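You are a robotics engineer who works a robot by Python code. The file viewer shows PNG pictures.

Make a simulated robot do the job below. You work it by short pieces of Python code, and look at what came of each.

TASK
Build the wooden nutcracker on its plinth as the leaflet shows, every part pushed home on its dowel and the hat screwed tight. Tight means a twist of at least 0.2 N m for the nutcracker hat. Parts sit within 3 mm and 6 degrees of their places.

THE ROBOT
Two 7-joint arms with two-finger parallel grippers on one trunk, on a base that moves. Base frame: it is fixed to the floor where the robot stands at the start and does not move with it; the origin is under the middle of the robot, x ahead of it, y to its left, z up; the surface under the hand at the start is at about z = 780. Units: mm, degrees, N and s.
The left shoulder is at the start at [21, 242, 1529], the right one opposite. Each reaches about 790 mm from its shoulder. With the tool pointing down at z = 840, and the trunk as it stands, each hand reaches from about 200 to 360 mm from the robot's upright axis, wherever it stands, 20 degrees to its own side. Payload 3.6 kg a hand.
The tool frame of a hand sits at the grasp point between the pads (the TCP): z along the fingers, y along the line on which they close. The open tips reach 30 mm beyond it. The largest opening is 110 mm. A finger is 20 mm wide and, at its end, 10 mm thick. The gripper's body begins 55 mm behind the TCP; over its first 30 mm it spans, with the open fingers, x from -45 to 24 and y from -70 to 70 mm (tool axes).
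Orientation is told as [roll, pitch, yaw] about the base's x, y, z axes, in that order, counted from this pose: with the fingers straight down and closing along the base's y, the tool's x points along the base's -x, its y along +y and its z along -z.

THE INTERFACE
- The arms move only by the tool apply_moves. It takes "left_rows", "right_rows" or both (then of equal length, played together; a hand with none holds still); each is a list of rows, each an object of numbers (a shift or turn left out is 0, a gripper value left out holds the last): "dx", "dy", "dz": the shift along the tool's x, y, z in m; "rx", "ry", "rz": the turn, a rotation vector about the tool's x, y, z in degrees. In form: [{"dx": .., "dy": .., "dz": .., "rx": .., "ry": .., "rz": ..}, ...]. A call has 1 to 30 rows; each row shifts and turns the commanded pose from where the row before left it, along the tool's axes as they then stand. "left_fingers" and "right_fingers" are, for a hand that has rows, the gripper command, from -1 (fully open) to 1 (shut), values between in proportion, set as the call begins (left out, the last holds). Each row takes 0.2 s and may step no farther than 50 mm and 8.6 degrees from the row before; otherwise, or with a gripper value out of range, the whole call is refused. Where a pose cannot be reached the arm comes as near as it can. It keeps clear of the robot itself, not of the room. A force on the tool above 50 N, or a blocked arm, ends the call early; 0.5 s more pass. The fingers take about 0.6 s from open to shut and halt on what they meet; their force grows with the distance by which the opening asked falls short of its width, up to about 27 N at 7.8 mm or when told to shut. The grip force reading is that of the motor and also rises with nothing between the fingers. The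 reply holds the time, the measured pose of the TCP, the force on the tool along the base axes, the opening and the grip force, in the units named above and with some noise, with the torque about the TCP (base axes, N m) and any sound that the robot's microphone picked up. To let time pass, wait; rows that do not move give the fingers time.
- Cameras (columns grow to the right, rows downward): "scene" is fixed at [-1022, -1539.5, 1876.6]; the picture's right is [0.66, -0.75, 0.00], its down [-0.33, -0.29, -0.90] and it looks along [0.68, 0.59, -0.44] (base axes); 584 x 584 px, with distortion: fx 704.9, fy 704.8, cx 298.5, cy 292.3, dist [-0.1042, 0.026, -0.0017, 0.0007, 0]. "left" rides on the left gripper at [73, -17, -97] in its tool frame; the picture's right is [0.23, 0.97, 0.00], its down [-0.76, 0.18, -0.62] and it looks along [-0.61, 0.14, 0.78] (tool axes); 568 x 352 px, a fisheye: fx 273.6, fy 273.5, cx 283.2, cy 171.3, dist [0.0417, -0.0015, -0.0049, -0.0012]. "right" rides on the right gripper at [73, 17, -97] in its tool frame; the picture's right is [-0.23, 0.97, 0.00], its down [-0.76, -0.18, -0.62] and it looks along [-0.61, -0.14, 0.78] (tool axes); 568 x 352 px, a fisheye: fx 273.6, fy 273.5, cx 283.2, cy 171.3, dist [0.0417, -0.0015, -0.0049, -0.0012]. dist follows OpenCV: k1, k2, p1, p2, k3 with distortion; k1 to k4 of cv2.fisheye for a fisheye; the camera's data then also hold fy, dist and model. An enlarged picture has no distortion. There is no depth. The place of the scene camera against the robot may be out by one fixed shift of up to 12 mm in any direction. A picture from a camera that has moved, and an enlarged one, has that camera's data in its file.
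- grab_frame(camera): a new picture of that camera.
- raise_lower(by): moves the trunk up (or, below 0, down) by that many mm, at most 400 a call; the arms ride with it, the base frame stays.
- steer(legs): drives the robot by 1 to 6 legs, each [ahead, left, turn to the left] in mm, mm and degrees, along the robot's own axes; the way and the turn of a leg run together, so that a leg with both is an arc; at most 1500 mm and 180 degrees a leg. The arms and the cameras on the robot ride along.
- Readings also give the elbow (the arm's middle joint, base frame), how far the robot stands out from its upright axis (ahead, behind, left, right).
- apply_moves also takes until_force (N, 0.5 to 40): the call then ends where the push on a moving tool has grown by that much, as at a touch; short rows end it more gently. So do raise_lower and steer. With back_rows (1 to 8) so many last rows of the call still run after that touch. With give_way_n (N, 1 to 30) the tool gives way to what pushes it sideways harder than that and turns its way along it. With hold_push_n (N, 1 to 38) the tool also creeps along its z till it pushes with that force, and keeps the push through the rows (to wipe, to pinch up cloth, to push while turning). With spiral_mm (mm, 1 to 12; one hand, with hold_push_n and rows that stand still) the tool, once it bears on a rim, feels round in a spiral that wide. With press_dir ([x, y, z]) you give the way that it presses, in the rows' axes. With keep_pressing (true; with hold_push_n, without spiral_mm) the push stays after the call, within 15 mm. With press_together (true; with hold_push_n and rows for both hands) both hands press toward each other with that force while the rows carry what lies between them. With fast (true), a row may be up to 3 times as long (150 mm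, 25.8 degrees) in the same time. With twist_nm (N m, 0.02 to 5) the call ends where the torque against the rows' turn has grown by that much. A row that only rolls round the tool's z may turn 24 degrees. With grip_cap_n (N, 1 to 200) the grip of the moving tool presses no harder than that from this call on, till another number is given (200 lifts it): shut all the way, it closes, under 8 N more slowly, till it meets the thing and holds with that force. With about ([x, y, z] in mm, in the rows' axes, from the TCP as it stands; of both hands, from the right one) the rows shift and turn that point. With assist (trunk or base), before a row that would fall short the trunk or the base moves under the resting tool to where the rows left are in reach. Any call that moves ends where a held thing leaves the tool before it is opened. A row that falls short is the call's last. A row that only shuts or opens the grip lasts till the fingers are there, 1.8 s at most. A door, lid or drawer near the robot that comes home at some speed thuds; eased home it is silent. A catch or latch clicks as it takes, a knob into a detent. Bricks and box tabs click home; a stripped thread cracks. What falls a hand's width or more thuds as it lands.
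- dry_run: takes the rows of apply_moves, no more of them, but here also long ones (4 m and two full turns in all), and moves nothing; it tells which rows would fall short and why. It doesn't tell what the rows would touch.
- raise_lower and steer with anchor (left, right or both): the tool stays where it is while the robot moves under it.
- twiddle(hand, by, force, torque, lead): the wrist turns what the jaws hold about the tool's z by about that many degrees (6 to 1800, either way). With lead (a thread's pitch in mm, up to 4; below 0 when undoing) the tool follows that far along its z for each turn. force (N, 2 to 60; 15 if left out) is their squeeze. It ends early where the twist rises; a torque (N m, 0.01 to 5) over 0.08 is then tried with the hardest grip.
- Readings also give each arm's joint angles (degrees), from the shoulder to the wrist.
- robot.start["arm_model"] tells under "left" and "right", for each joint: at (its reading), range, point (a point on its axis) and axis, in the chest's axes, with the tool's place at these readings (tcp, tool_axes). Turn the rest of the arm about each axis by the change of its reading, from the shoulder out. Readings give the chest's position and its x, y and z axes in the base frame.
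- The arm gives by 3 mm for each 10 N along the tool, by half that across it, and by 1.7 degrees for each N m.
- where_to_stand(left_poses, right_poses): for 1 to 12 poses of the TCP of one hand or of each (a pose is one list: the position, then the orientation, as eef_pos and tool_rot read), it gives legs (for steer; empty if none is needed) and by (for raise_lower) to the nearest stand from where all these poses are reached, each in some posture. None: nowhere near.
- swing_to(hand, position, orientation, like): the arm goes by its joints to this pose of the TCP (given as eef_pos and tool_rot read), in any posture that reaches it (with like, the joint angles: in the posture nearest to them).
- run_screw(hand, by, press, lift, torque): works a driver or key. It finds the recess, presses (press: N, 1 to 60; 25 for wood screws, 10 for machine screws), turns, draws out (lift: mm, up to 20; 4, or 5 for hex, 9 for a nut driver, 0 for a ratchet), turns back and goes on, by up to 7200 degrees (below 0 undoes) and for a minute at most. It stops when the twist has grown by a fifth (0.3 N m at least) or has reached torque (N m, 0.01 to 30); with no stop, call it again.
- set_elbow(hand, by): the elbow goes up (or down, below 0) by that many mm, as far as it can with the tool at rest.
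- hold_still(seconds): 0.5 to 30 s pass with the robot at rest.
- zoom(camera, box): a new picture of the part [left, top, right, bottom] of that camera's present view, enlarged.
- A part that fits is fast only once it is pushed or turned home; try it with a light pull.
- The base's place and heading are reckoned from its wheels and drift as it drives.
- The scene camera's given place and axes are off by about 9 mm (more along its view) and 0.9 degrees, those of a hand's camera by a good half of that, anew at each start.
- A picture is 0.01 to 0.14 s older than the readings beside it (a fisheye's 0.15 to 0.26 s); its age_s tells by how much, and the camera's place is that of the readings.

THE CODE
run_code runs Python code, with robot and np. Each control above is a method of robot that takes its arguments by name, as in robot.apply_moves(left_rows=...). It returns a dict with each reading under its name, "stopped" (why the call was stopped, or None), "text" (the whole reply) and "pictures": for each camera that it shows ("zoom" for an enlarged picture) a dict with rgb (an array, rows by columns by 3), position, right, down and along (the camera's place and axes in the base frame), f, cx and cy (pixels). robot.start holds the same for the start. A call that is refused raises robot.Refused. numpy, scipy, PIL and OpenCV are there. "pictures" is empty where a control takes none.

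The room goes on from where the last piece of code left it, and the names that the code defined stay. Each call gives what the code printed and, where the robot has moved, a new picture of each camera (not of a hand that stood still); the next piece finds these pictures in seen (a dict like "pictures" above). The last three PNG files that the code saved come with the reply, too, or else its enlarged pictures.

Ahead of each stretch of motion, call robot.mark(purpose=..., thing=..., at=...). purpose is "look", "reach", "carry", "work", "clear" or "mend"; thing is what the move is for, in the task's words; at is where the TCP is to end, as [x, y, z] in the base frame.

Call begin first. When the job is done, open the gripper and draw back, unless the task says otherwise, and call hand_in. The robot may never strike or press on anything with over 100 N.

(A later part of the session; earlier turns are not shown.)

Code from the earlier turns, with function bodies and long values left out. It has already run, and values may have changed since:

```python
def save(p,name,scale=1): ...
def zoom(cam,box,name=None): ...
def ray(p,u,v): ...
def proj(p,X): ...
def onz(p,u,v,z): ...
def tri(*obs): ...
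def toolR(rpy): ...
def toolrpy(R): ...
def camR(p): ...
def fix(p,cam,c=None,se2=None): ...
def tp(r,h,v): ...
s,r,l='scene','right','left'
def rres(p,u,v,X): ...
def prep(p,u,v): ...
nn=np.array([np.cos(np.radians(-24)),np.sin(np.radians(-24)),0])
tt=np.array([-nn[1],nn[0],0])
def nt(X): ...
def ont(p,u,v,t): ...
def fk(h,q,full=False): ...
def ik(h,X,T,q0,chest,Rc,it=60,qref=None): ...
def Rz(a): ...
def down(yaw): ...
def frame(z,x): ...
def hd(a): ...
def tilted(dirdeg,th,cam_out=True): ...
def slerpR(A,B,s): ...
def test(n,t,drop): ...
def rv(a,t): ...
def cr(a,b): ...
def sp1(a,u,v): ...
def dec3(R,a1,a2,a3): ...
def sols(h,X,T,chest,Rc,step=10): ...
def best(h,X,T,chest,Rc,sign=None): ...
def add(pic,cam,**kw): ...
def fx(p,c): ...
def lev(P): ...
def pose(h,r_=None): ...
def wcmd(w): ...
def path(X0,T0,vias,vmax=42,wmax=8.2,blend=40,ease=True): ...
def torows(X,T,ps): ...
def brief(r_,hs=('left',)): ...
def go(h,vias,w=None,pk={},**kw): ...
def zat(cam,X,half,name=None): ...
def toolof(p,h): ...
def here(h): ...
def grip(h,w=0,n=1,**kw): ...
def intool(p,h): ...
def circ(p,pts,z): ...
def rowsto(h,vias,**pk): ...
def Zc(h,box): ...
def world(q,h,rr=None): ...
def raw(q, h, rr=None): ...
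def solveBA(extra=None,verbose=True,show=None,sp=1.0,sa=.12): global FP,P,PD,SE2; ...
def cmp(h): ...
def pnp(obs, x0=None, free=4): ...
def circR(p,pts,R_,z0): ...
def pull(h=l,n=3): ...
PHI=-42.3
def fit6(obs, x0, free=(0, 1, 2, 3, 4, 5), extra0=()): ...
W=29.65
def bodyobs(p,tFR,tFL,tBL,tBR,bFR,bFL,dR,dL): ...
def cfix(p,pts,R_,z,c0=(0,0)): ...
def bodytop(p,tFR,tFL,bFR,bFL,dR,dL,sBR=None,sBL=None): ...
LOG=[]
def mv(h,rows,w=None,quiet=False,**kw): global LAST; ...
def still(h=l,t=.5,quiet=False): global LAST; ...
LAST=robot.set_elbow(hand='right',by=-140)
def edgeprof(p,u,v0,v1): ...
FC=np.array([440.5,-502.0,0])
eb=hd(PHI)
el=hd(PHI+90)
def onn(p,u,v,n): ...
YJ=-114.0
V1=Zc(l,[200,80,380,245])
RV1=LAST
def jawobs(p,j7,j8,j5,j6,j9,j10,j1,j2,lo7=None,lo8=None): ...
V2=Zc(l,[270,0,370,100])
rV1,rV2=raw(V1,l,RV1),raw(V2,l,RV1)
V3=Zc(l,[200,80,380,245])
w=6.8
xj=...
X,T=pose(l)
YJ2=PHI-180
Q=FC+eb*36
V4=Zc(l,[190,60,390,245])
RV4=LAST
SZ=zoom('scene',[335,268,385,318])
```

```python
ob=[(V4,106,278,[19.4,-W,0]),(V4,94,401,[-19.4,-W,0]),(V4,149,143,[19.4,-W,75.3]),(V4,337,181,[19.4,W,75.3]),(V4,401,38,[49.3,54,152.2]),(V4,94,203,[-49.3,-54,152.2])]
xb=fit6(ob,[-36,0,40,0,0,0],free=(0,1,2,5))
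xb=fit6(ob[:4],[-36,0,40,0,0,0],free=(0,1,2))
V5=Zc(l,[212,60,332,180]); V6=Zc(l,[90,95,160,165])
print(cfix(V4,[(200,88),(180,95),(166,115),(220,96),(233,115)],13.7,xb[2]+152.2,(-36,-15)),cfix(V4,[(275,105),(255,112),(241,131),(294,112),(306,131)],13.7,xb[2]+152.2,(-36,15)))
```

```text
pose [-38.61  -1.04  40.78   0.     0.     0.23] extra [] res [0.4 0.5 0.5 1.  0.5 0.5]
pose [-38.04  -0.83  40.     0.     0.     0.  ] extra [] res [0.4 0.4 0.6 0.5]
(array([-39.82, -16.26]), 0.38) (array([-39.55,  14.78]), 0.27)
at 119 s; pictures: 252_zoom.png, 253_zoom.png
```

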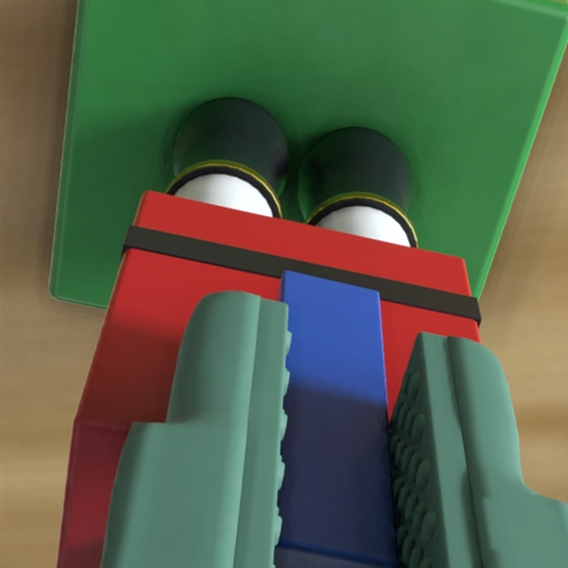

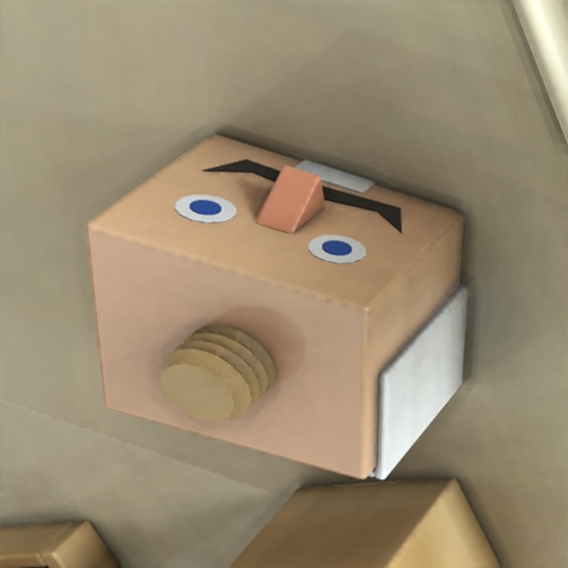

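```python
add(raw(V6,l,RV4),l,h4=(88,226),h3=(369,309),hBb=(105,408),hBa=(364,477),stud=(197,393),h2=(463,212))
def fig(X): X=np.array(X)-FC; return np.array([X@eb,X@el,X[2]])
def onl(p,u,v,lat):
    o,d=ray(p,u,v); return o+d*(lat-(o-FC)@el)/(d@el)
sz=fx(SZ,s)
a,b=fig(onl(sz,187,385,-30)),fig(onl(sz,348,378,-30)); print('body',a,b,(a+b)/2)
print('dowels',fig(onl(sz,261,310,-16)),fig(onl(sz,235,252,16)),'hole',fig(onl(sz,268,431,-30)))
for nme,uv in dict(beardBack=(187,229),beardTip=(158,309),leverFront=(358,300),leverFB=(357,413),leverBB=(387,415),lipF=(155,167)).items(): print(nme,fig(onl(sz,*uv,-7+1)))
for z in (56,58,60): print(onz(V5,285,270,z),onz(V5,379,291,z))
```

```text
body [-22.   -30.   956.38] [ 17.74 -30.   956.24] [ -2.13 -30.   956.31]
dowels [ -1.61 -16.   968.7 ] [ -1.91  16.   968.7 ] hole [ -1.38 -30.   942.71]
beardBack [-18.83  -6.   986.64]
beardTip [-25.11  -6.   965.13]
leverFront [ 24.69  -6.   965.11]
leverFB [ 26.09  -6.   933.79]
leverBB [ 33.69  -6.   932.83]
lipF [ -27.45   -6.   1003.82]
[ 0.65 -7.02 56.  ] [ 0.53  5.94 56.  ]
[-0.33 -6.88 58.  ] [-0.46  6.25 58.  ]
[-1.31 -6.74 60.  ] [-1.44  6.57 60.  ]
at 119 s; pictures: none, as the robot has not moved
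```

```python
mv(l,[dict(dx=-.004,dy=-.0006,dz=.004),dict(dx=-.0015,dy=-.0002,dz=.008),dict(dz=.009),dict(dz=.005)],until_force=4); still()
V7=Zc(l,[212,60,332,180]); RV7=LAST; SZ=zoom('scene',[335,272,385,322]); V8=Zc(l,[190,60,390,245])
```

```text
t 120.5 stopped: None
  left [462.5, -521.5, 969.6] [0.0, 0.3, 137.8] F [0.8, 0.0, -0.2] M [0.03, 0.02, -0.01] w 13.6 26.7 q [61.9, 10.1, -64.2, 90.5, 105.7, -134.5, -80.8] elb [441.8, -241.6, 1096.6]
  > left joints allow a turn about the tool's z of: [100.0, -260.0]
t 121.0 stopped: None
  left [462.5, -521.4, 969.8] [0.0, 0.3, 137.8] F [-0.5, -1.0, -0.3] M [-0.01, 0.04, 0.02] w 13.6 27.4 q [61.8, 10.1, -64.2, 90.6, 105.7, -134.5, -80.8] elb [441.8, -241.6, 1096.6]
at 121 s; pictures: scene, left, 256_zoom.png, 257_zoom.png, 258_zoom.png
```

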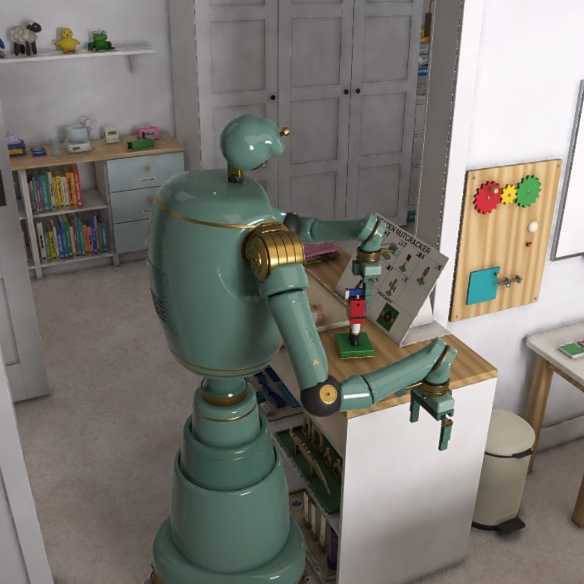

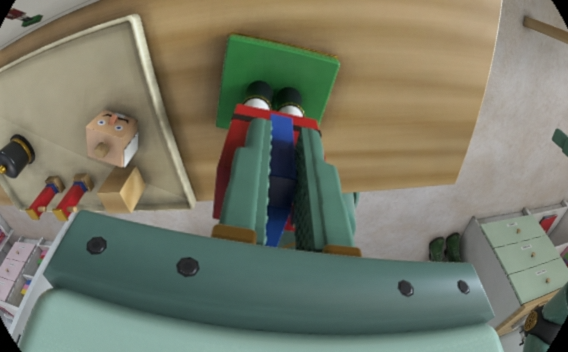

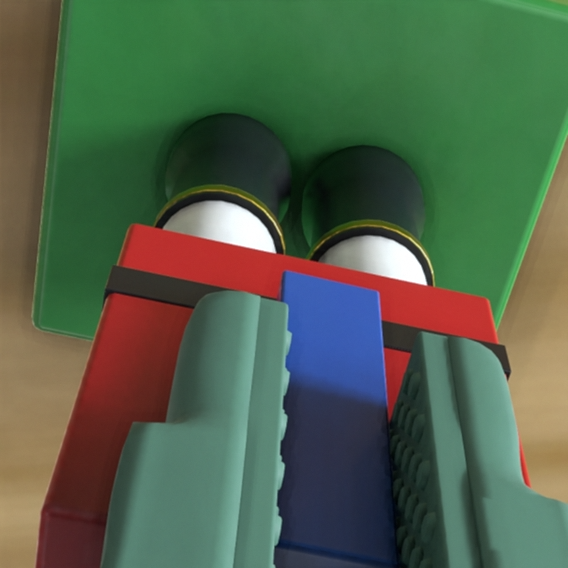

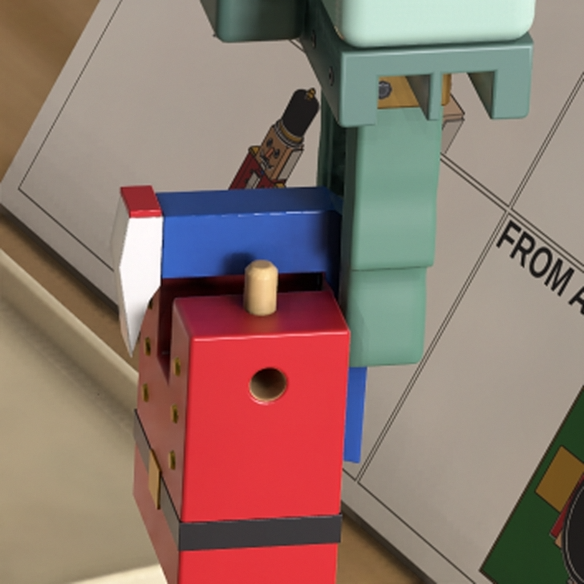

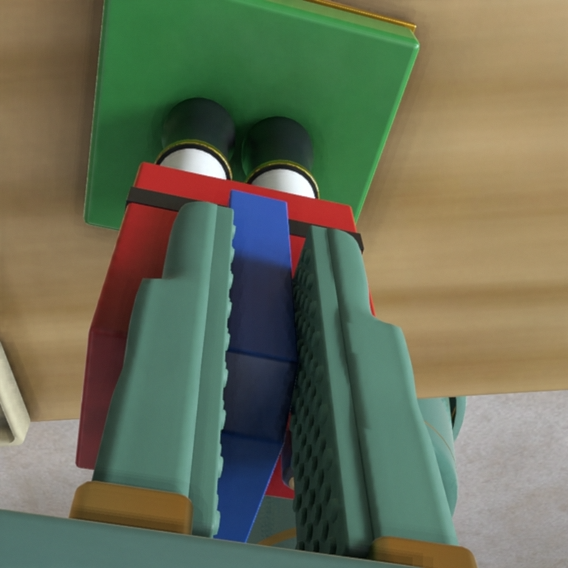

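```python
ob=[(V7,41,511,[19.4,-W,0]),(V8,76,465,[-19.4,-W,0]),(V7,131,223,[19.4,-W,75.3]),(V7,489,298,[19.4,W,75.3]),(V8,420,44,[49.3,54,152.2]),(V8,84,221,[-49.3,-54,152.2])]
xb=fit6(ob,[-32,0,13,0,0,0],free=(0,1,2,5)); xb=fit6(ob[:4],[-32,0,13,0,0,0],free=(0,1,2))
sz=fx(SZ,s)
for nme,uv in dict(beardBack=(161,277),lipF=(130,216),leverBB=(361,461)).items(): print(nme,fig(onl(sz,*uv,-7)))
robot.mark(purpose='work',thing='jaw lever',at=[462.5,-521.4,941])
mv(l,[dict(dy=float(xb[1]+.1)/1000,dz=.002)]+[dict(dz=.004)]*9,until_force=4)
SZ=zoom('scene',[335,272,385,322]); V9=Zc(l,[190,60,390,245])
```

```text
pose [-32.99  -0.63  14.48   0.     0.     0.46] extra [] res [0.2 0.5 0.2 0.6 0.4 0.4]
pose [-32.59  -0.42  14.12   0.     0.     0.  ] extra [] res [0.2 0.2 0.2 0.2]
beardBack [-24.4   -7.   961.57]
lipF [-32.78  -7.   978.66]
leverBB [ 28.27  -7.   907.68]
t 122.2 stopped: stopped in row 3 (left hand): the force on the tool changed by as much as was asked; the commanded pose now lies on the row's line, as far along as the tool got
  left [463.0, -520.7, 966.5] [0.0, 0.3, 137.8] F [-0.1, 0.3, -0.5] M [0.0, -0.01, -0.03] w 13.6 27.8 q [61.3, 10.2, -64.1, 90.3, 104.7, -134.0, -81.6] elb [443.6, -242.1, 1093.8]
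  > left joints allow a turn about the tool's z of: [100.0, -260.0]
  > stopped in row 3 (left hand): the force on the tool changed by as much as was asked; the commanded pose now lies on the row's line, as far along as the tool got
at 122 s; pictures: scene, left, 261_zoom.png, 262_zoom.png
```

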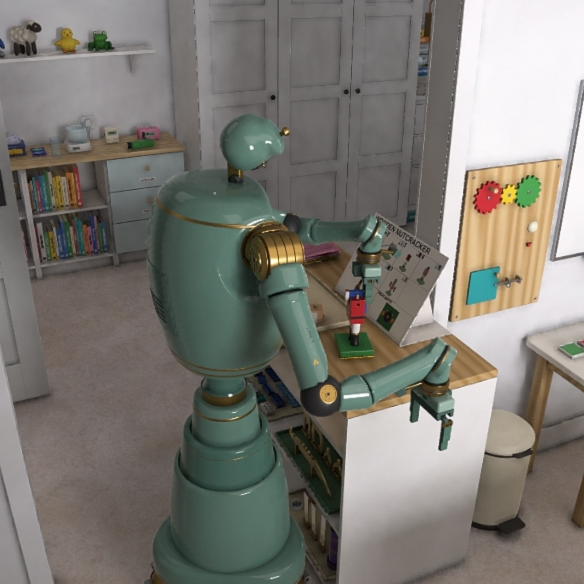

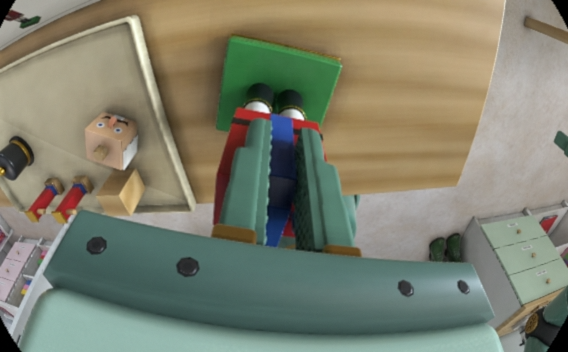

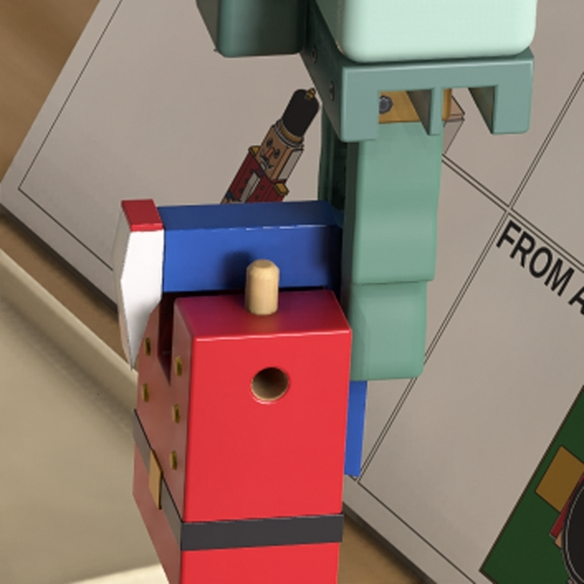

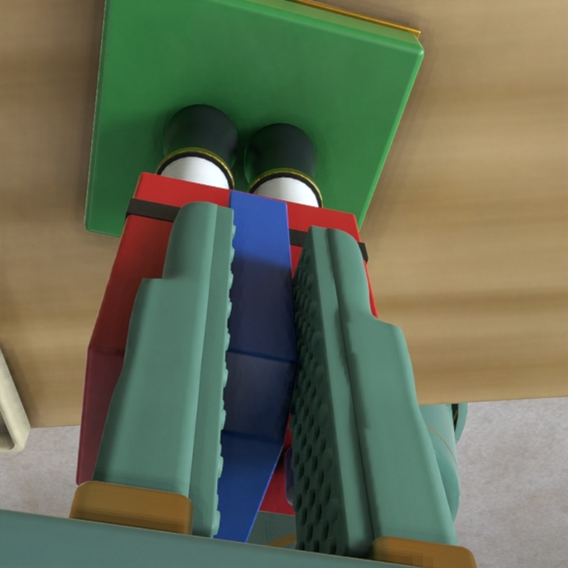

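```python
V10=Zc(l,[212,60,332,180]); V11=Zc(l,[205,170,305,270])
ob=[(V9,88,348,[19.4,-W,0]),(V9,77,483,[-19.4,-W,0]),(V9,140,172,[19.4,-W,75.3]),(V9,354,214,[19.4,W,75.3]),(V9,424,49,[49.3,54,152.2]),(V9,85,229,[-49.3,-54,152.2])]
xb=fit6(ob,[-32,0,13,0,0,0],free=(0,1,2,5)); xb=fit6(ob[:4],[-32,0,13,0,0,0],free=(0,1,2))
SZb=zoom('scene',[343,285,368,310])
```

```text
pose [-33.63   0.2   10.25   0.     0.     0.  ] extra [] res [0.1 0.6 0.6 0.7 0.4 0.3]
pose [-33.29   0.25   9.88   0.     0.     0.  ] extra [] res [0.1 0.6 0.7 0.5]
at 122 s; pictures: 264_zoom.png, 265_zoom.png, 266_zoom.png
```

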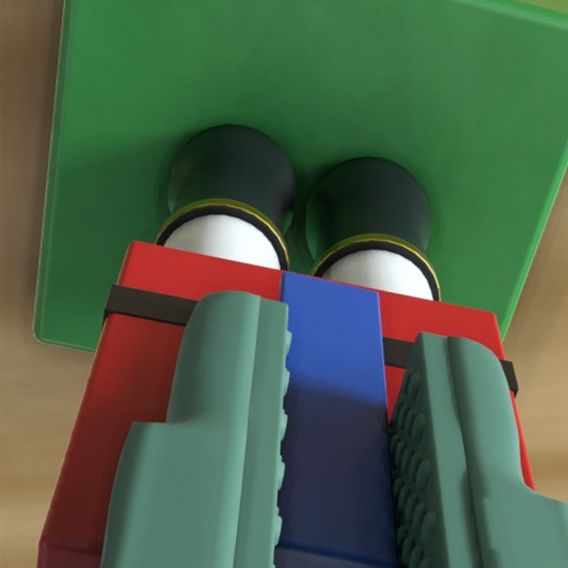

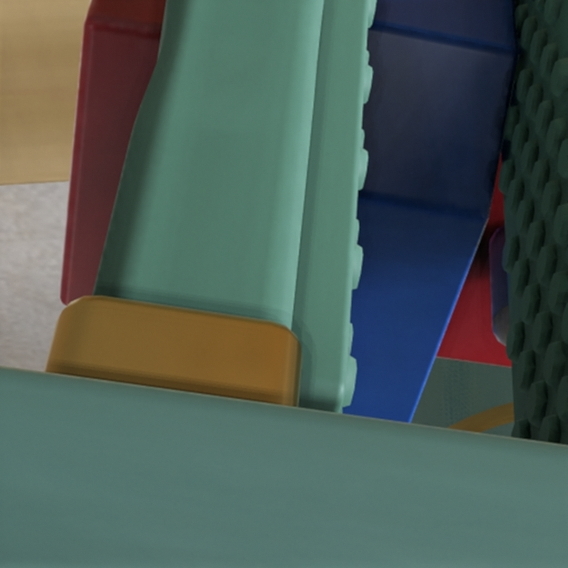

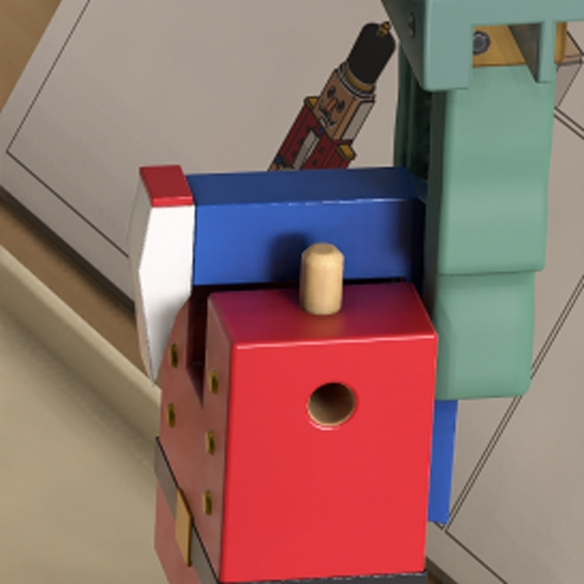

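```python
from scipy.ndimage import map_coordinates, gaussian_filter
def edge(p,a,b,half=5,n=25,ch=None,sign=0):
    im=gaussian_filter(p['rgb'].astype(float),(0.7,0.7,0)); a=np.array(a,float);b=np.array(b,float); d=(b-a)/np.linalg.norm(b-a); nv=np.array([-d[1],d[0]])
    ts=np.arange(-half,half+.01,.25); out=[]
    for s_ in np.linspace(0,1,n):
        c=a+(b-a)*s_; pts=c+ts[:,None]*nv
        pr=np.mean([np.stack([map_coordinates(im[...,k],[pts[:,1]+o*d[1],pts[:,0]+o*d[0]],order=1) for k in range(3)],1) for o in (-1,0,1)],0)
        g=np.gradient(pr,axis=0); m=np.linalg.norm(g,axis=1) if ch is None else np.maximum((g@np.array(ch,float))*(sign or 1),0)
        i=np.argmax(m); lo,hi=max(i-5,0),min(i+6,len(ts)); w_=np.maximum(m[lo:hi]-m[i]*.5,0); out.append((s_,(ts[lo:hi]@w_)/max(w_.sum(),1e-9)))
    out=np.array(out); w_=np.ones(n)
    for it in range(4):
        c=np.polyfit(out[:,0],out[:,1],1,w=w_); rs=out[:,1]-np.polyval(c,out[:,0]); w_=1/np.maximum(np.abs(rs),.3)
    return a+nv*c[1],b+nv*(c[0]+c[1]),float(np.median(np.abs(rs)))
sz=fx(SZb,s)
for nme,a,b,lat,ch in (('jaw top far',(190,174),(400,167),7,None),('jaw bottom',(198,284),(295,282),-7,(0,0,-1)),('slot near',(215,293),(295,290),-7.7,(1,0,0)),('slot near rear',(350,287),(410,285),-7.7,(1,0,0)),('jaw top near',(198,206),(400,198),-7,(0,1,0)),('body top near',(238,344),(430,335),-30,(0,1,0))):
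    A,B,e=edge(SZb,a,b,ch=ch); FA,FB=fig(onl(sz,*A,lat)),fig(onl(sz,*B,lat)); print(nme,A,B,round(e,2),FA,FB,'slope deg',np.degrees((FB-FA)[2]/(FB-FA)[0]))
A,B,e=edge(V11,(480,240),(415,412),ch=None); print(A,B,e,[ (onz(V11,*A,z),onz(V11,*B,z)) for z in (-9.3,-8)])
A,B,e=edge(V11,(80,45),(62,290),ch=None); print(A,B,e,[ (onz(V11,*A,z),onz(V11,*B,z)) for z in (10,8.5)])
A,B,e=edge(V10,(140,242),(270,268)); A2,B2,e=edge(V10,(390,291),(490,312)); print(onz(V10,*A,85.3),onz(V10,*B2,85.3))
A,B,e=edge(V10,(380,300),(387,420)); print('lever right',onz(V10,*A,52),onz(V10,*B,25))
```

```text
jaw top far [190.   173.86] [399.96 165.75] 0.28 [-22.49   7.   973.95] [ 18.12   7.   973.67] slope deg -0.3881986153369564
jaw bottom [198.01 284.4 ] [294.97 280.68] 0.12 [-22.83  -7.   957.49] [ -4.14  -7.   957.33] slope deg -0.4854868678391598
slot near [214.96 291.87] [294.93 288.04] 0.14 [-19.64  -7.7  956.09] [ -4.23  -7.7  956.12] slope deg 0.11857442838107123
slot near rear [349.92 284.66] [409.89 281.67] 0.12 [  6.37  -7.7  956.3 ] [ 17.95  -7.7  956.35] slope deg 0.2533773701569073
jaw top near [197.98 205.42] [399.98 197.57] 0.23 [-23.54  -7.   974.26] [ 15.28  -7.   973.99] slope deg -0.39370746701269693
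body top near [238.04 344.79] [429.98 334.49] 0.24 [-19.39 -30.   956.24] [ 17.26 -30.   956.53] slope deg 0.4512988037209858
[480.15 240.06] [414.42 411.78] 0.044518519561490055 [(array([-13.37,   6.38,  -9.3 ]), array([-37.25,   6.14,  -9.3 ])), (array([-14.73,   6.75,  -8.  ]), array([-39.  ,   6.51,  -8.  ]))]
[82.48 45.18] [ 60.14 289.86] 0.07927257137388377 [(array([-16.82, -29.57,  10.  ]), array([-51.15, -29.18,  10.  ])), (array([-15.49, -29.39,   8.5 ]), array([-49.31, -29.01,   8.5 ]))]
[-14.15 -28.12  85.3 ] [-13.29  29.16  85.3 ]
lever right [ 1.23  5.66 52.  ] [ 0.22  6.18 25.  ]
at 122 s; pictures: none, as the robot has not moved
```

```python
mv(l,[dict(rz=-1.3,dy=.0004,dz=-.0006),{}]+[dict(dz=.002)]+[dict(dz=.004)]*8,until_force=5)
SZb=zoom('scene',[343,285,368,310]); V9=Zc(l,[190,60,390,245])
```

```text
t 124.8 stopped: stopped in row 11 (left hand): the force on the tool changed by as much as was asked; the commanded pose now lies on the row's line, as far along as the tool got
  left [463.8, -522.5, 942.1] [0.0, 0.3, 139.2] F [1.3, -0.6, -0.5] M [-0.02, -0.03, -0.03] w 13.6 27.4 q [58.4, 9.5, -63.9, 88.2, 99.1, -130.8, -84.5] elb [434.7, -238.3, 1078.3]
  > left joints allow a turn about the tool's z of: [90.0, -260.0]
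  > stopped in row 11 (left hand): the force on the tool changed by as much as was asked; the commanded pose now lies on the row's line, as far along as the tool got
at 125 s; pictures: scene, left, 268_zoom.png, 269_zoom.png
```

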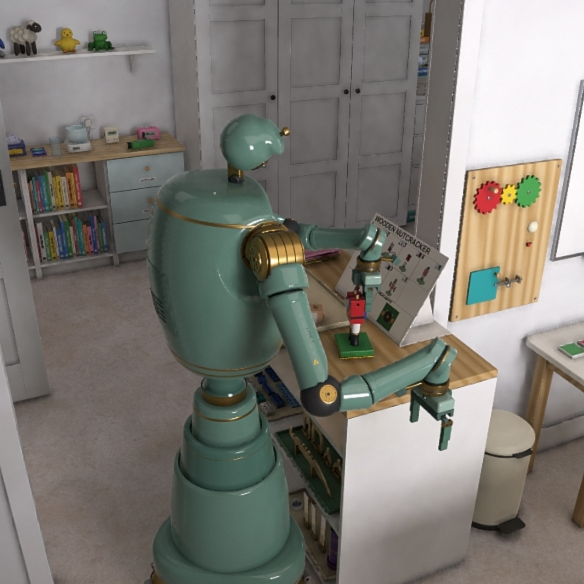

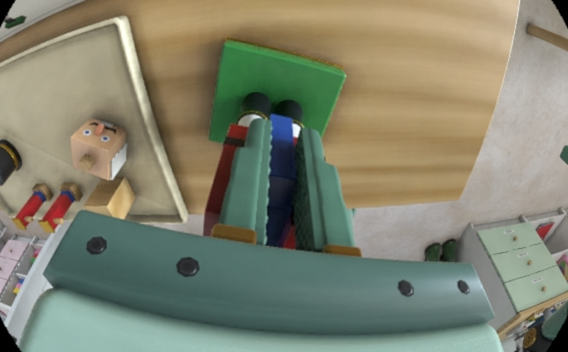

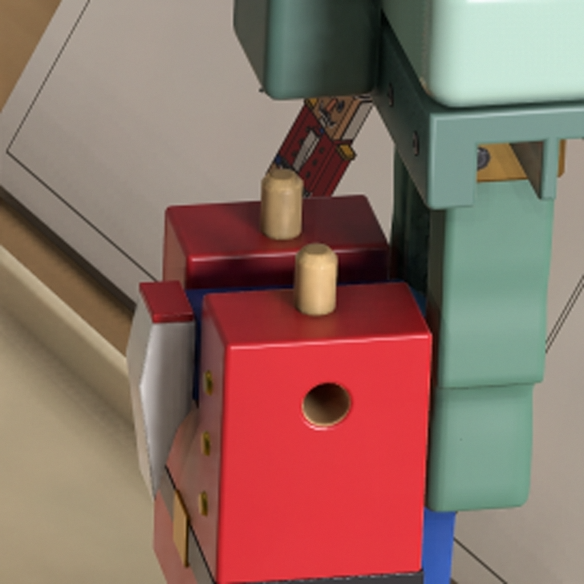

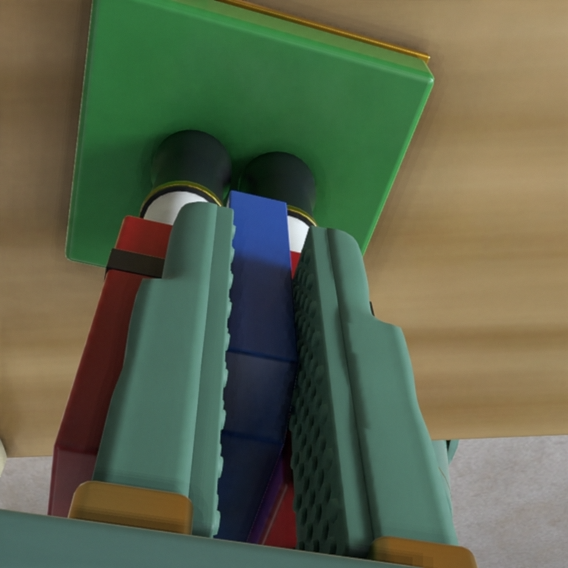

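```python
mv(l,[{}]*6,hold_push_n=12)
SZb=zoom('scene',[343,285,368,310])
```

```text
t 126.2 stopped: None
  left [463.9, -523.1, 943.0] [0.0, 0.3, 139.1] F [2.9, -0.3, 11.4] M [0.09, 0.12, -0.01] w 13.6 27.2 q [58.3, 9.4, -63.8, 87.8, 98.9, -130.6, -85.0] elb [432.7, -238.1, 1081.5]
  > left joints allow a turn about the tool's z of: [90.0, -260.0]
at 126 s; pictures: scene, 272_zoom.png
```

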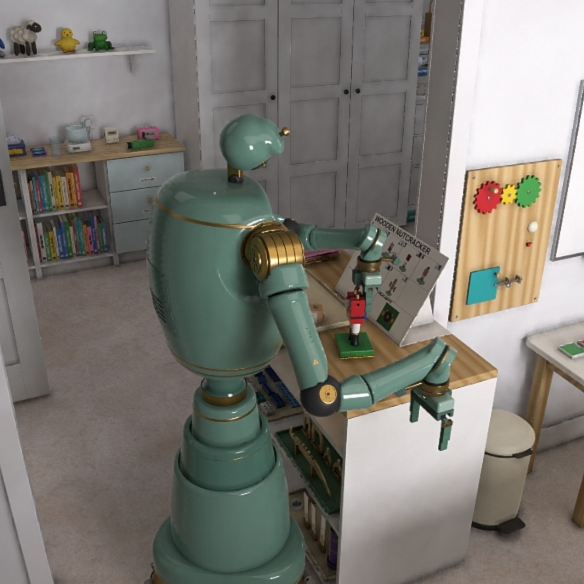

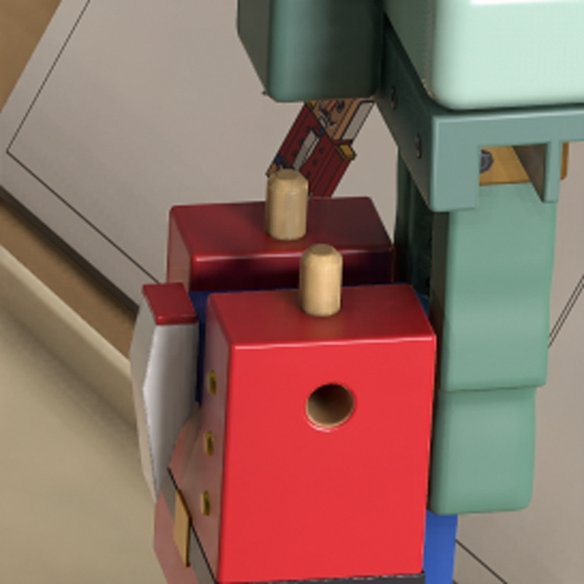

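```python
P=solveBA(lev,verbose=False)
HC=np.mean([P[k] for k in ('h3','h4','hBa','hBb')],0); e_=P['h4']-P['h3']+P['hBb']-P['hBa']; YH=np.degrees(np.arctan2(e_[1],e_[0]))+90
print(HC,P['stud'],YH,np.linalg.norm(e_)/2,np.linalg.norm(P['h4']+P['h3']-P['hBb']-P['hBa'])/2,P['h2'],P['h1'])
robot.mark(purpose='clear',thing='jaw lever',at=[467,-526,1015])
mv(l,[dict(dz=-.0035)],quiet=True)
grip(l,36,quiet=True)
X,T=pose(l)
robot.mark(purpose='reach',thing='head',at=[float(HC[0]),float(HC[1]),825])
go(l,[(X+eb*5+[0,0,10],down(139),5),(X+eb*8+[0,0,80],down(139),20),(np.r_[HC[:2],945]-el*40,down(YH),40),(np.r_[HC[:2],885],down(YH))],pk=dict(vmax=45),quiet=True)
SZb=zoom('scene',[343,285,368,310])
go(l,[(np.r_[HC[:2],878],down(YH),3),(np.r_[HC[:2],825],down(YH))],w=74,pk=dict(vmax=18),quiet=True)
still()
W1=Zc(l,[190,60,390,245]); RW1=LAST
```

```text
[ 497.81 -304.73  826.18] [ 497.89 -305.    839.21] 129.88002631268688 49.04329931948427 43.50562789153972 [ 493.03 -337.08  783.41] [ 462.79 -304.21  783.89]
t 129.2 stopped: stopped in row 7 (left hand): the force on the tool passed its limit at 56 N (the readings are from after the stop); the commanded pose is now the measured one
  left [471.6, -434.3, 999.9] [2.7, 1.6, 134.9] F [0.3, 0.7, -0.2] M [0.05, 0.0, 0.0] w 36.6 0.0 q [62.1, 28.5, -61.7, 110.1, 115.4, -133.7, -81.8] elb [466.4, -141.0, 1107.3]
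  > left joints allow a turn about the tool's z of: [100.0, -270.0]
  > stops so far: 1, the hardest at 56 N
  > stopped in row 7 (left hand): the force on the tool passed its limit at 56 N (the readings are from after the stop); the commanded pose is now the measured one
t 132.8 stopped: None
  left [499.5, -299.7, 826.7] [-0.7, 0.1, 129.7] F [-0.7, 0.6, 0.0] M [0.04, 0.0, 0.04] w 73.7 0.1 q [28.6, 39.0, -46.4, 103.6, 79.3, -112.2, -125.8] elb [368.0, -42.9, 1033.6]
  > left joints allow a turn about the tool's z of: [40.0, -330.0]
  > heard: thud, thud, thud, thud
  > stops so far: 1, the hardest at 56 N
t 133.3 stopped: None
  left [499.5, -299.8, 827.0] [-0.7, 0.1, 129.7] F [-0.2, -0.4, -0.5] M [-0.02, 0.01, -0.02] w 73.7 0.0 q [28.6, 39.0, -46.4, 103.7, 79.3, -112.2, -125.8] elb [368.0, -42.9, 1033.6]
  > stops so far: 1, the hardest at 56 N
at 133 s; hardest force stop 56 N; pictures: scene, left, 278_zoom.png, 282_zoom.png
```

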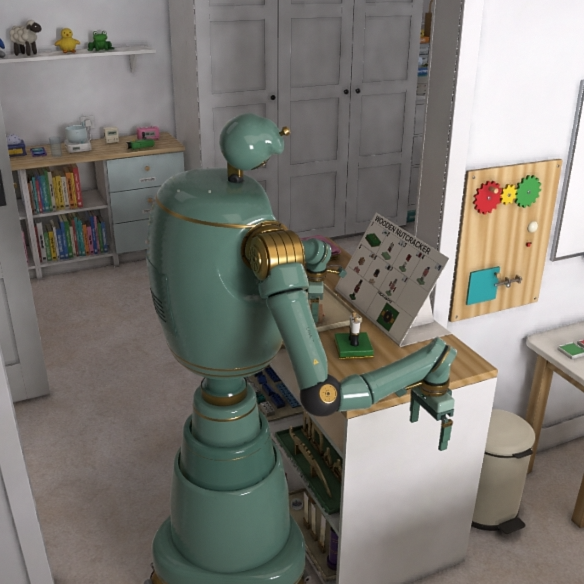

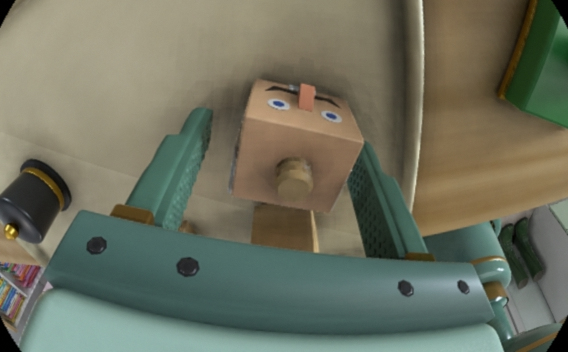

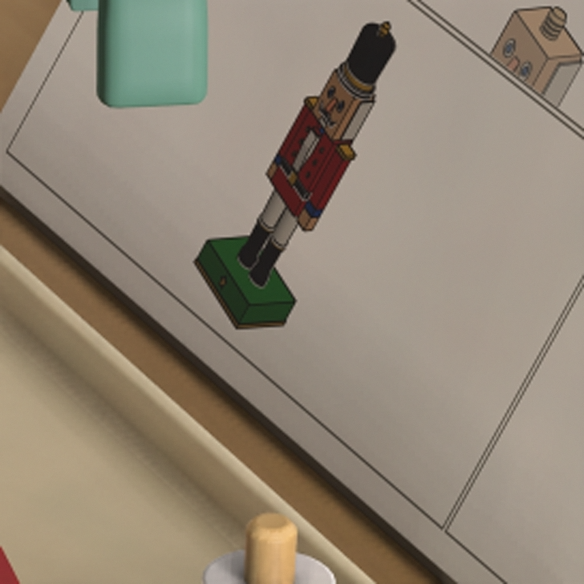

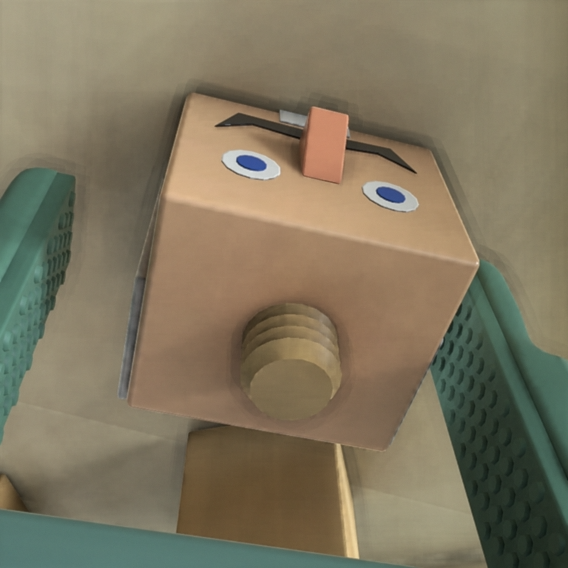

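```python
Y1=zoom('scene',[270,270,410,410]); Y2=zoom('scene',[140,400,380,584]); Y3=Zc(l,[380,0,568,200])
```

```text
at 133 s; pictures: 284_zoom.png, 285_zoom.png, 286_zoom.png
```

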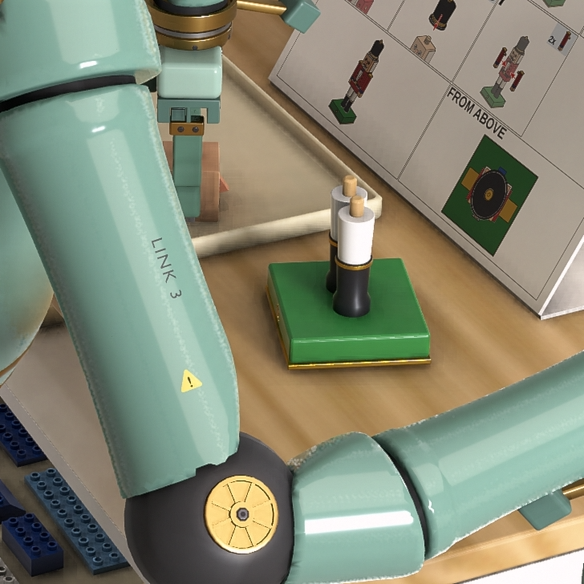

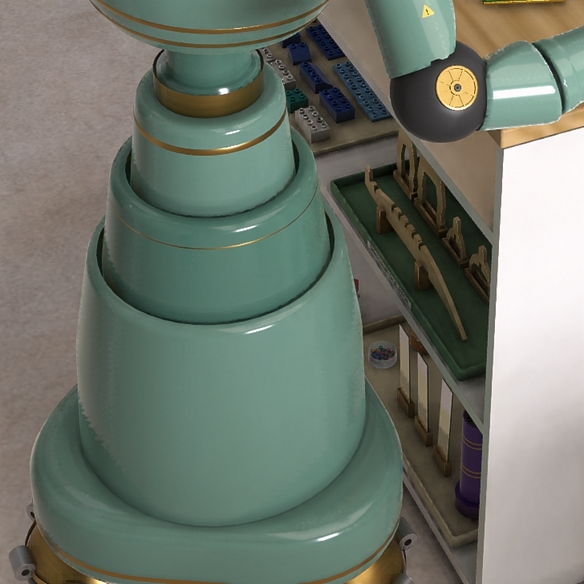

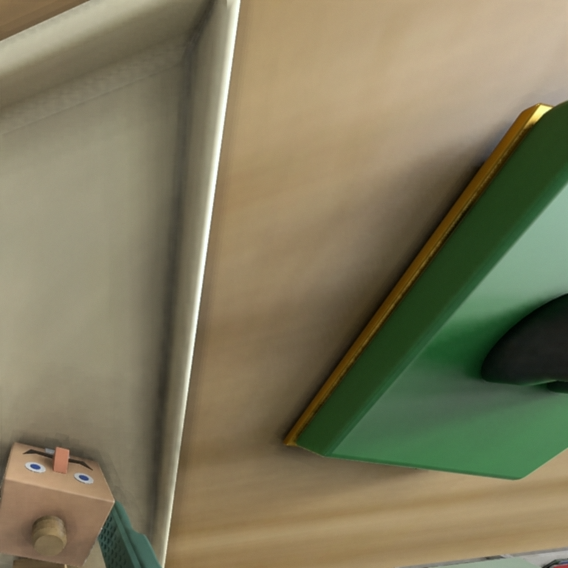

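```python
g=robot.grab_frame(camera='right')['pictures']['right']; save(g,'a.png',2)
g=robot.grab_frame(camera='left')['pictures']['left']; save(g,'b.png',2)
g=robot.grab_frame(camera='scene')['pictures']['scene']; save(g,'c.png',2)
```

```text
at 133 s; pictures: a.png, b.png, c.png
```

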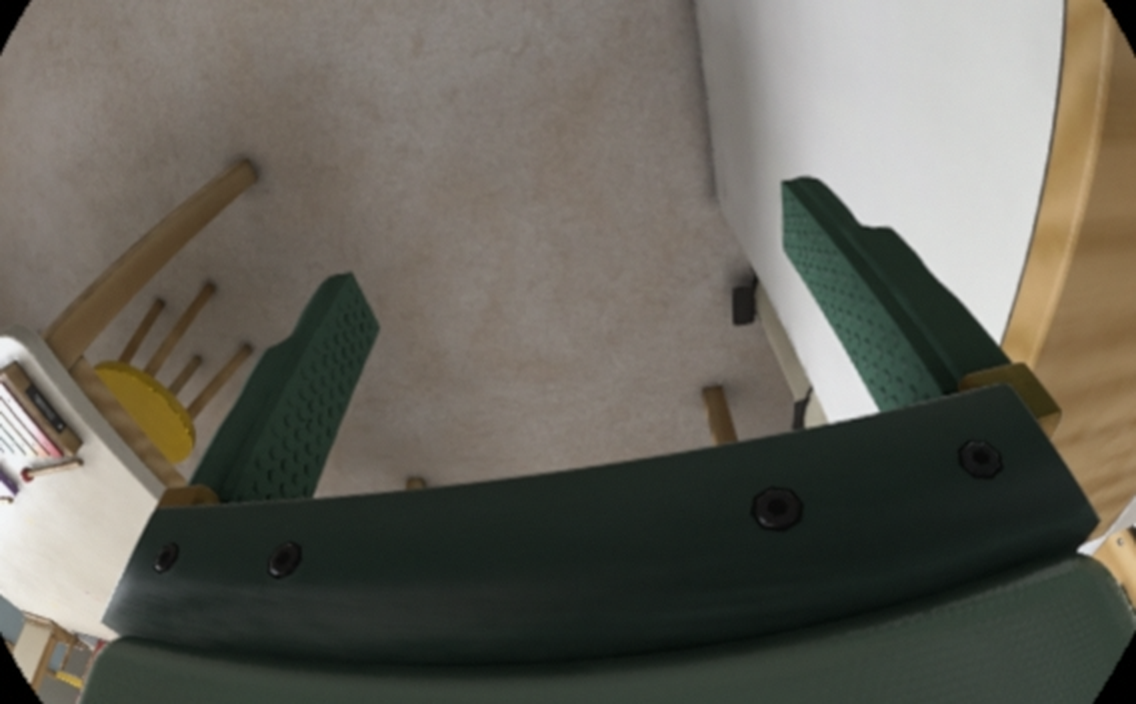

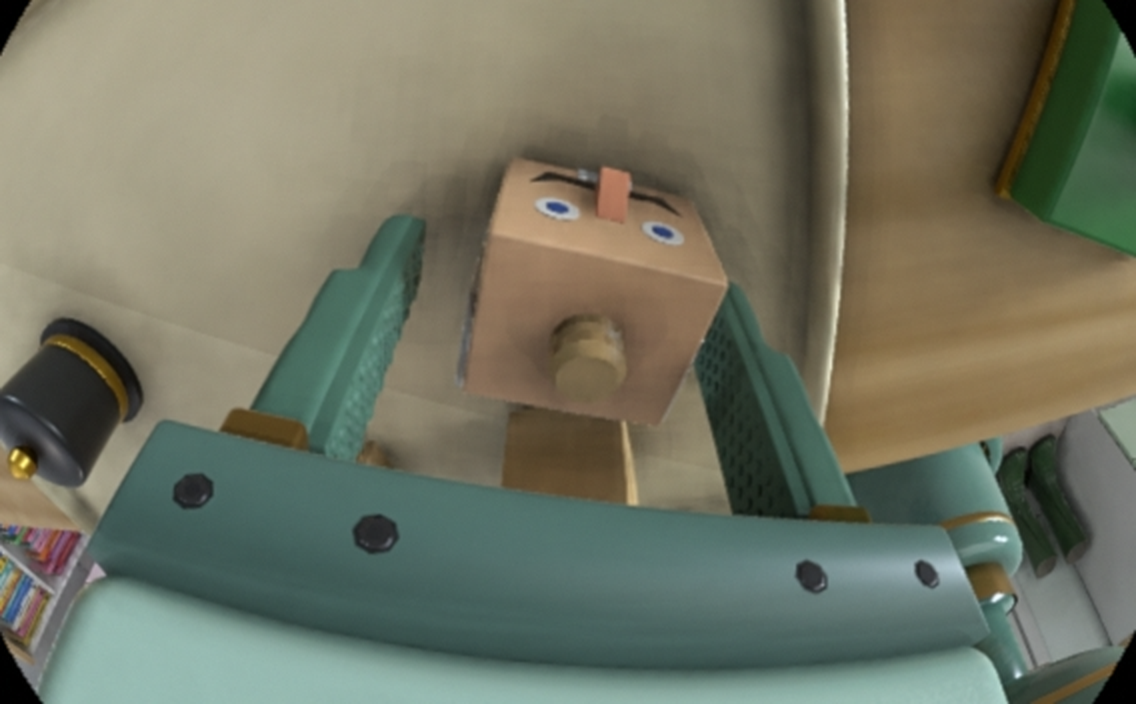

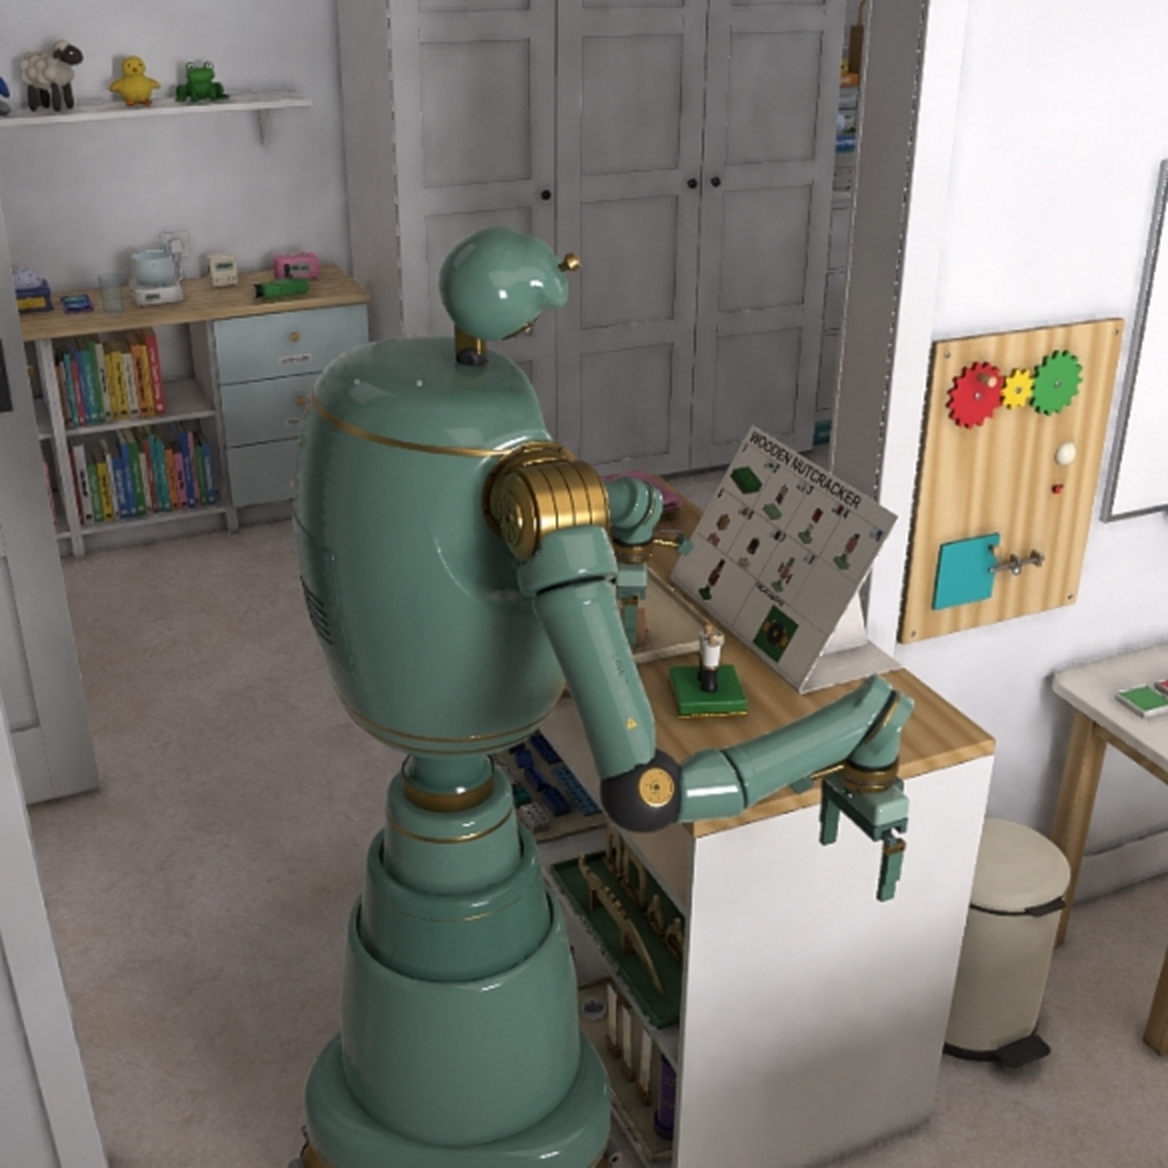

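```python
Y4=zoom('scene',[265,450,325,510]); Y5=zoom('scene',[240,340,320,420]); Y6=zoom('scene',[325,305,385,365])
print(LOG[-4]); print(LOG[-2])
```

```text
time: 127.6
left_eef_pos: [464.0, -522.9, 943.2]
left_tool_rot: [0.0, 0.2, 139.2]
left_ft_force: [0.1, 0.4, 0.5]
left_mean force: [0.4, 0.12, 0.29]
left_ft_torque: [0.01, 0.0, -0.01]
left_grip_width: 35.5
left_finger_force: 0.2
left_joint angles: [58.5, 9.4, -63.9, 87.9, 99.1, -130.7, -84.7]
left_elbow: [434.6, -241.0, 1080.0]
right_eef_pos: [195.3, -906.2, 841.3]
right_tool_rot: [-0.1, 0.0, -23.6]
right_ft_force: [0.3, -0.7, -0.1]
right_mean force: [-0.2, -0.24, 0.17]
right_ft_torque: [0.02, 0.02, 0.0]
right_grip_width: 109.9
right_finger_force: 0.2
right_joint angles: [3.0, 36.5, 6.0, 100.5, 80.3, -124.0, 44.6]
right_elbow: [-66.0, -780.4, 1007.2]
left joints allow a turn about the tool's z of: [90.0, -260.0]
trunk travel left (down, up): [-371.0, 392.0]
robot x, y, heading: [41.4, -358.1, -23.5]
stands out: [552.0, 305.0, 336.0, 510.0]
chest position: [73.7, -371.0, 1257.9]
chest axes: [[0.9122, -0.3995, -0.0913], [0.4012, 0.916, 0.0002], [0.0836, -0.0368, 0.9958]]
time: 132.8
left_eef_pos: [499.5, -299.7, 826.7]
left_tool_rot: [-0.7, 0.1, 129.7]
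left_ft_force: [-0.7, 0.6, 0.0]
left_ft_torque: [0.04, 0.0, 0.04]
left_grip_width: 73.7
left_finger_force: 0.1
left_joint angles: [28.6, 39.0, -46.4, 103.6, 79.3, -112.2, -125.8]
left_elbow: [368.0, -42.9, 1033.6]
right_eef_pos: [197.1, -906.7, 841.9]
right_tool_rot: [-0.1, 0.0, -23.6]
right_ft_force: [-0.3, -0.2, -0.2]
right_ft_torque: [0.01, -0.03, 0.01]
right_grip_width: 109.9
right_finger_force: 0.0
right_joint angles: [3.0, 36.4, 5.9, 100.3, 80.1, -123.8, 44.4]
right_elbow: [-62.5, -781.0, 1005.9]
left joints allow a turn about the tool's z of: [40.0, -330.0]
trunk travel left (down, up): [-372.0, 391.0]
robot x, y, heading: [41.4, -358.1, -23.5]
stands out: [492.0, 305.0, 500.0, 510.0]
chest position: [71.1, -372.3, 1259.2]
chest axes: [[0.9122, -0.3995, -0.0907], [0.4012, 0.916, 0.0001], [0.0831, -0.0365, 0.9959]]
heard: thud, thud, thud, thud
stops so far: 1, the hardest at 56 N
at 133 s; pictures: 290_zoom.png, 291_zoom.png, 292_zoom.png
```

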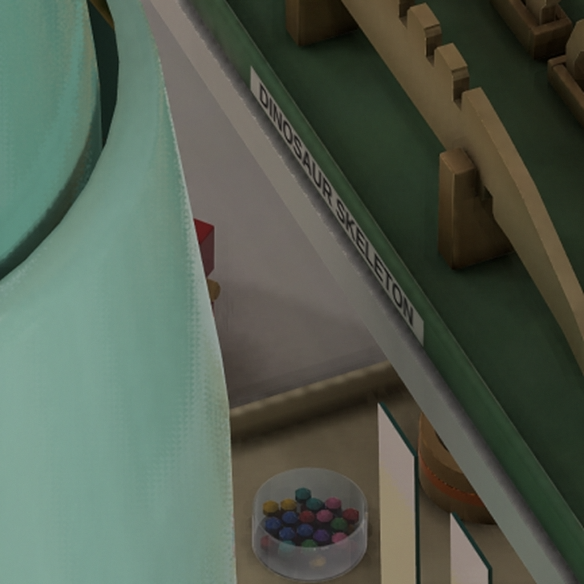

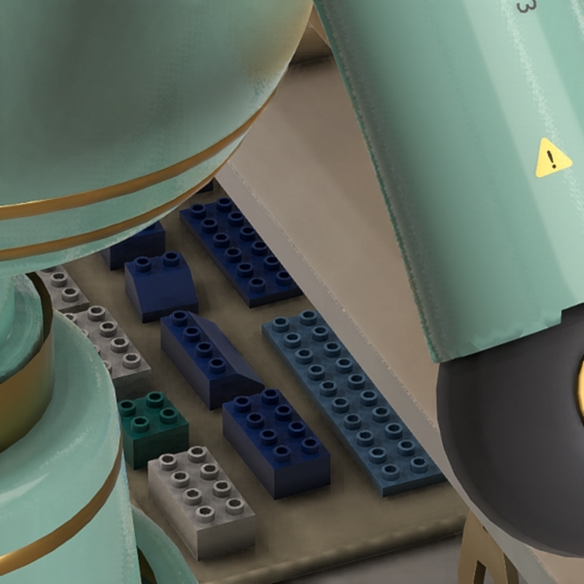

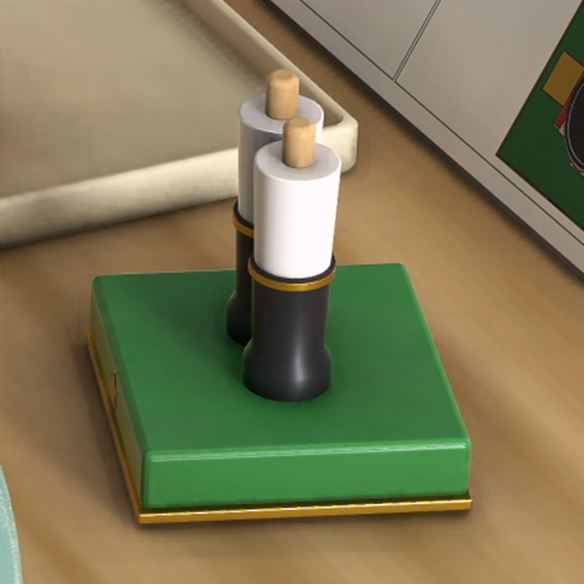

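```python
y4=fx(Y4,s)
for z in (60,100,140): print(z,nt(onz(y4,205,222,z)))
def onn(p,u,v,n):
    o,d=ray(p,u,v); return o+d*(n-o@nn)/(d@nn)
for nme,uv in dict(shelf1=(356,296),s1b=(400,396),s2=(331,210),s2b=(484,420),s0=(403,505)).items(): print(nme,nt(onn(fx(Y2,s),*uv,445)))
def NT(n,t,z): return n*nn+t*tt+np.array([0,0,z])
def go(h,vias,w=None,pk={},**kw):
    rows=rowsto(h,vias,**pk)
    dr=robot.dry_run(**{h+'_rows':rows})
    if 'every row is in reach' not in dr['text']:
        print('DRY:',dr['text']); raise RuntimeError('not in reach')
    o=mv(h,rows,w,**kw)
    if o['stopped'] and 'until_force' not in kw: raise RuntimeError('stopped')
    return o
X,T=pose(l)
robot.mark(purpose='mend',thing='fallen body and jaw lever',at=[float(v) for v in NT(400,120,950)])
go(l,[(np.r_[X[:2],960],down(YH),35),(NT(400,120,960),down(-134))],quiet=True)
still()
save(robot.grab_frame(camera='left')['pictures']['left'],'b.png',2)
```

```text
60 [532.26  56.15  60.  ]
100 [513.59  14.27 100.  ]
140 [494.93 -27.62 140.  ]
shelf1 [ 445.   -138.72  214.72]
s1b [ 445.   -286.97  156.37]
s2 [445.   -50.17 304.68]
s2b [ 445.   -521.41  328.63]
s0 [ 445.   -301.4   -38.37]
t 137.9 stopped: None
  left [413.2, -52.5, 960.0] [0.1, 0.0, -134.1] F [-1.2, 0.1, 0.3] M [-0.04, 0.01, -0.02] w 73.7 0.0 q [19.1, 112.9, -56.6, 138.2, 87.6, -53.8, -55.6] elb [299.6, 116.7, 1356.0]
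  > stops so far: 1, the hardest at 56 N
at 138 s; pictures: scene, left, b.png
```

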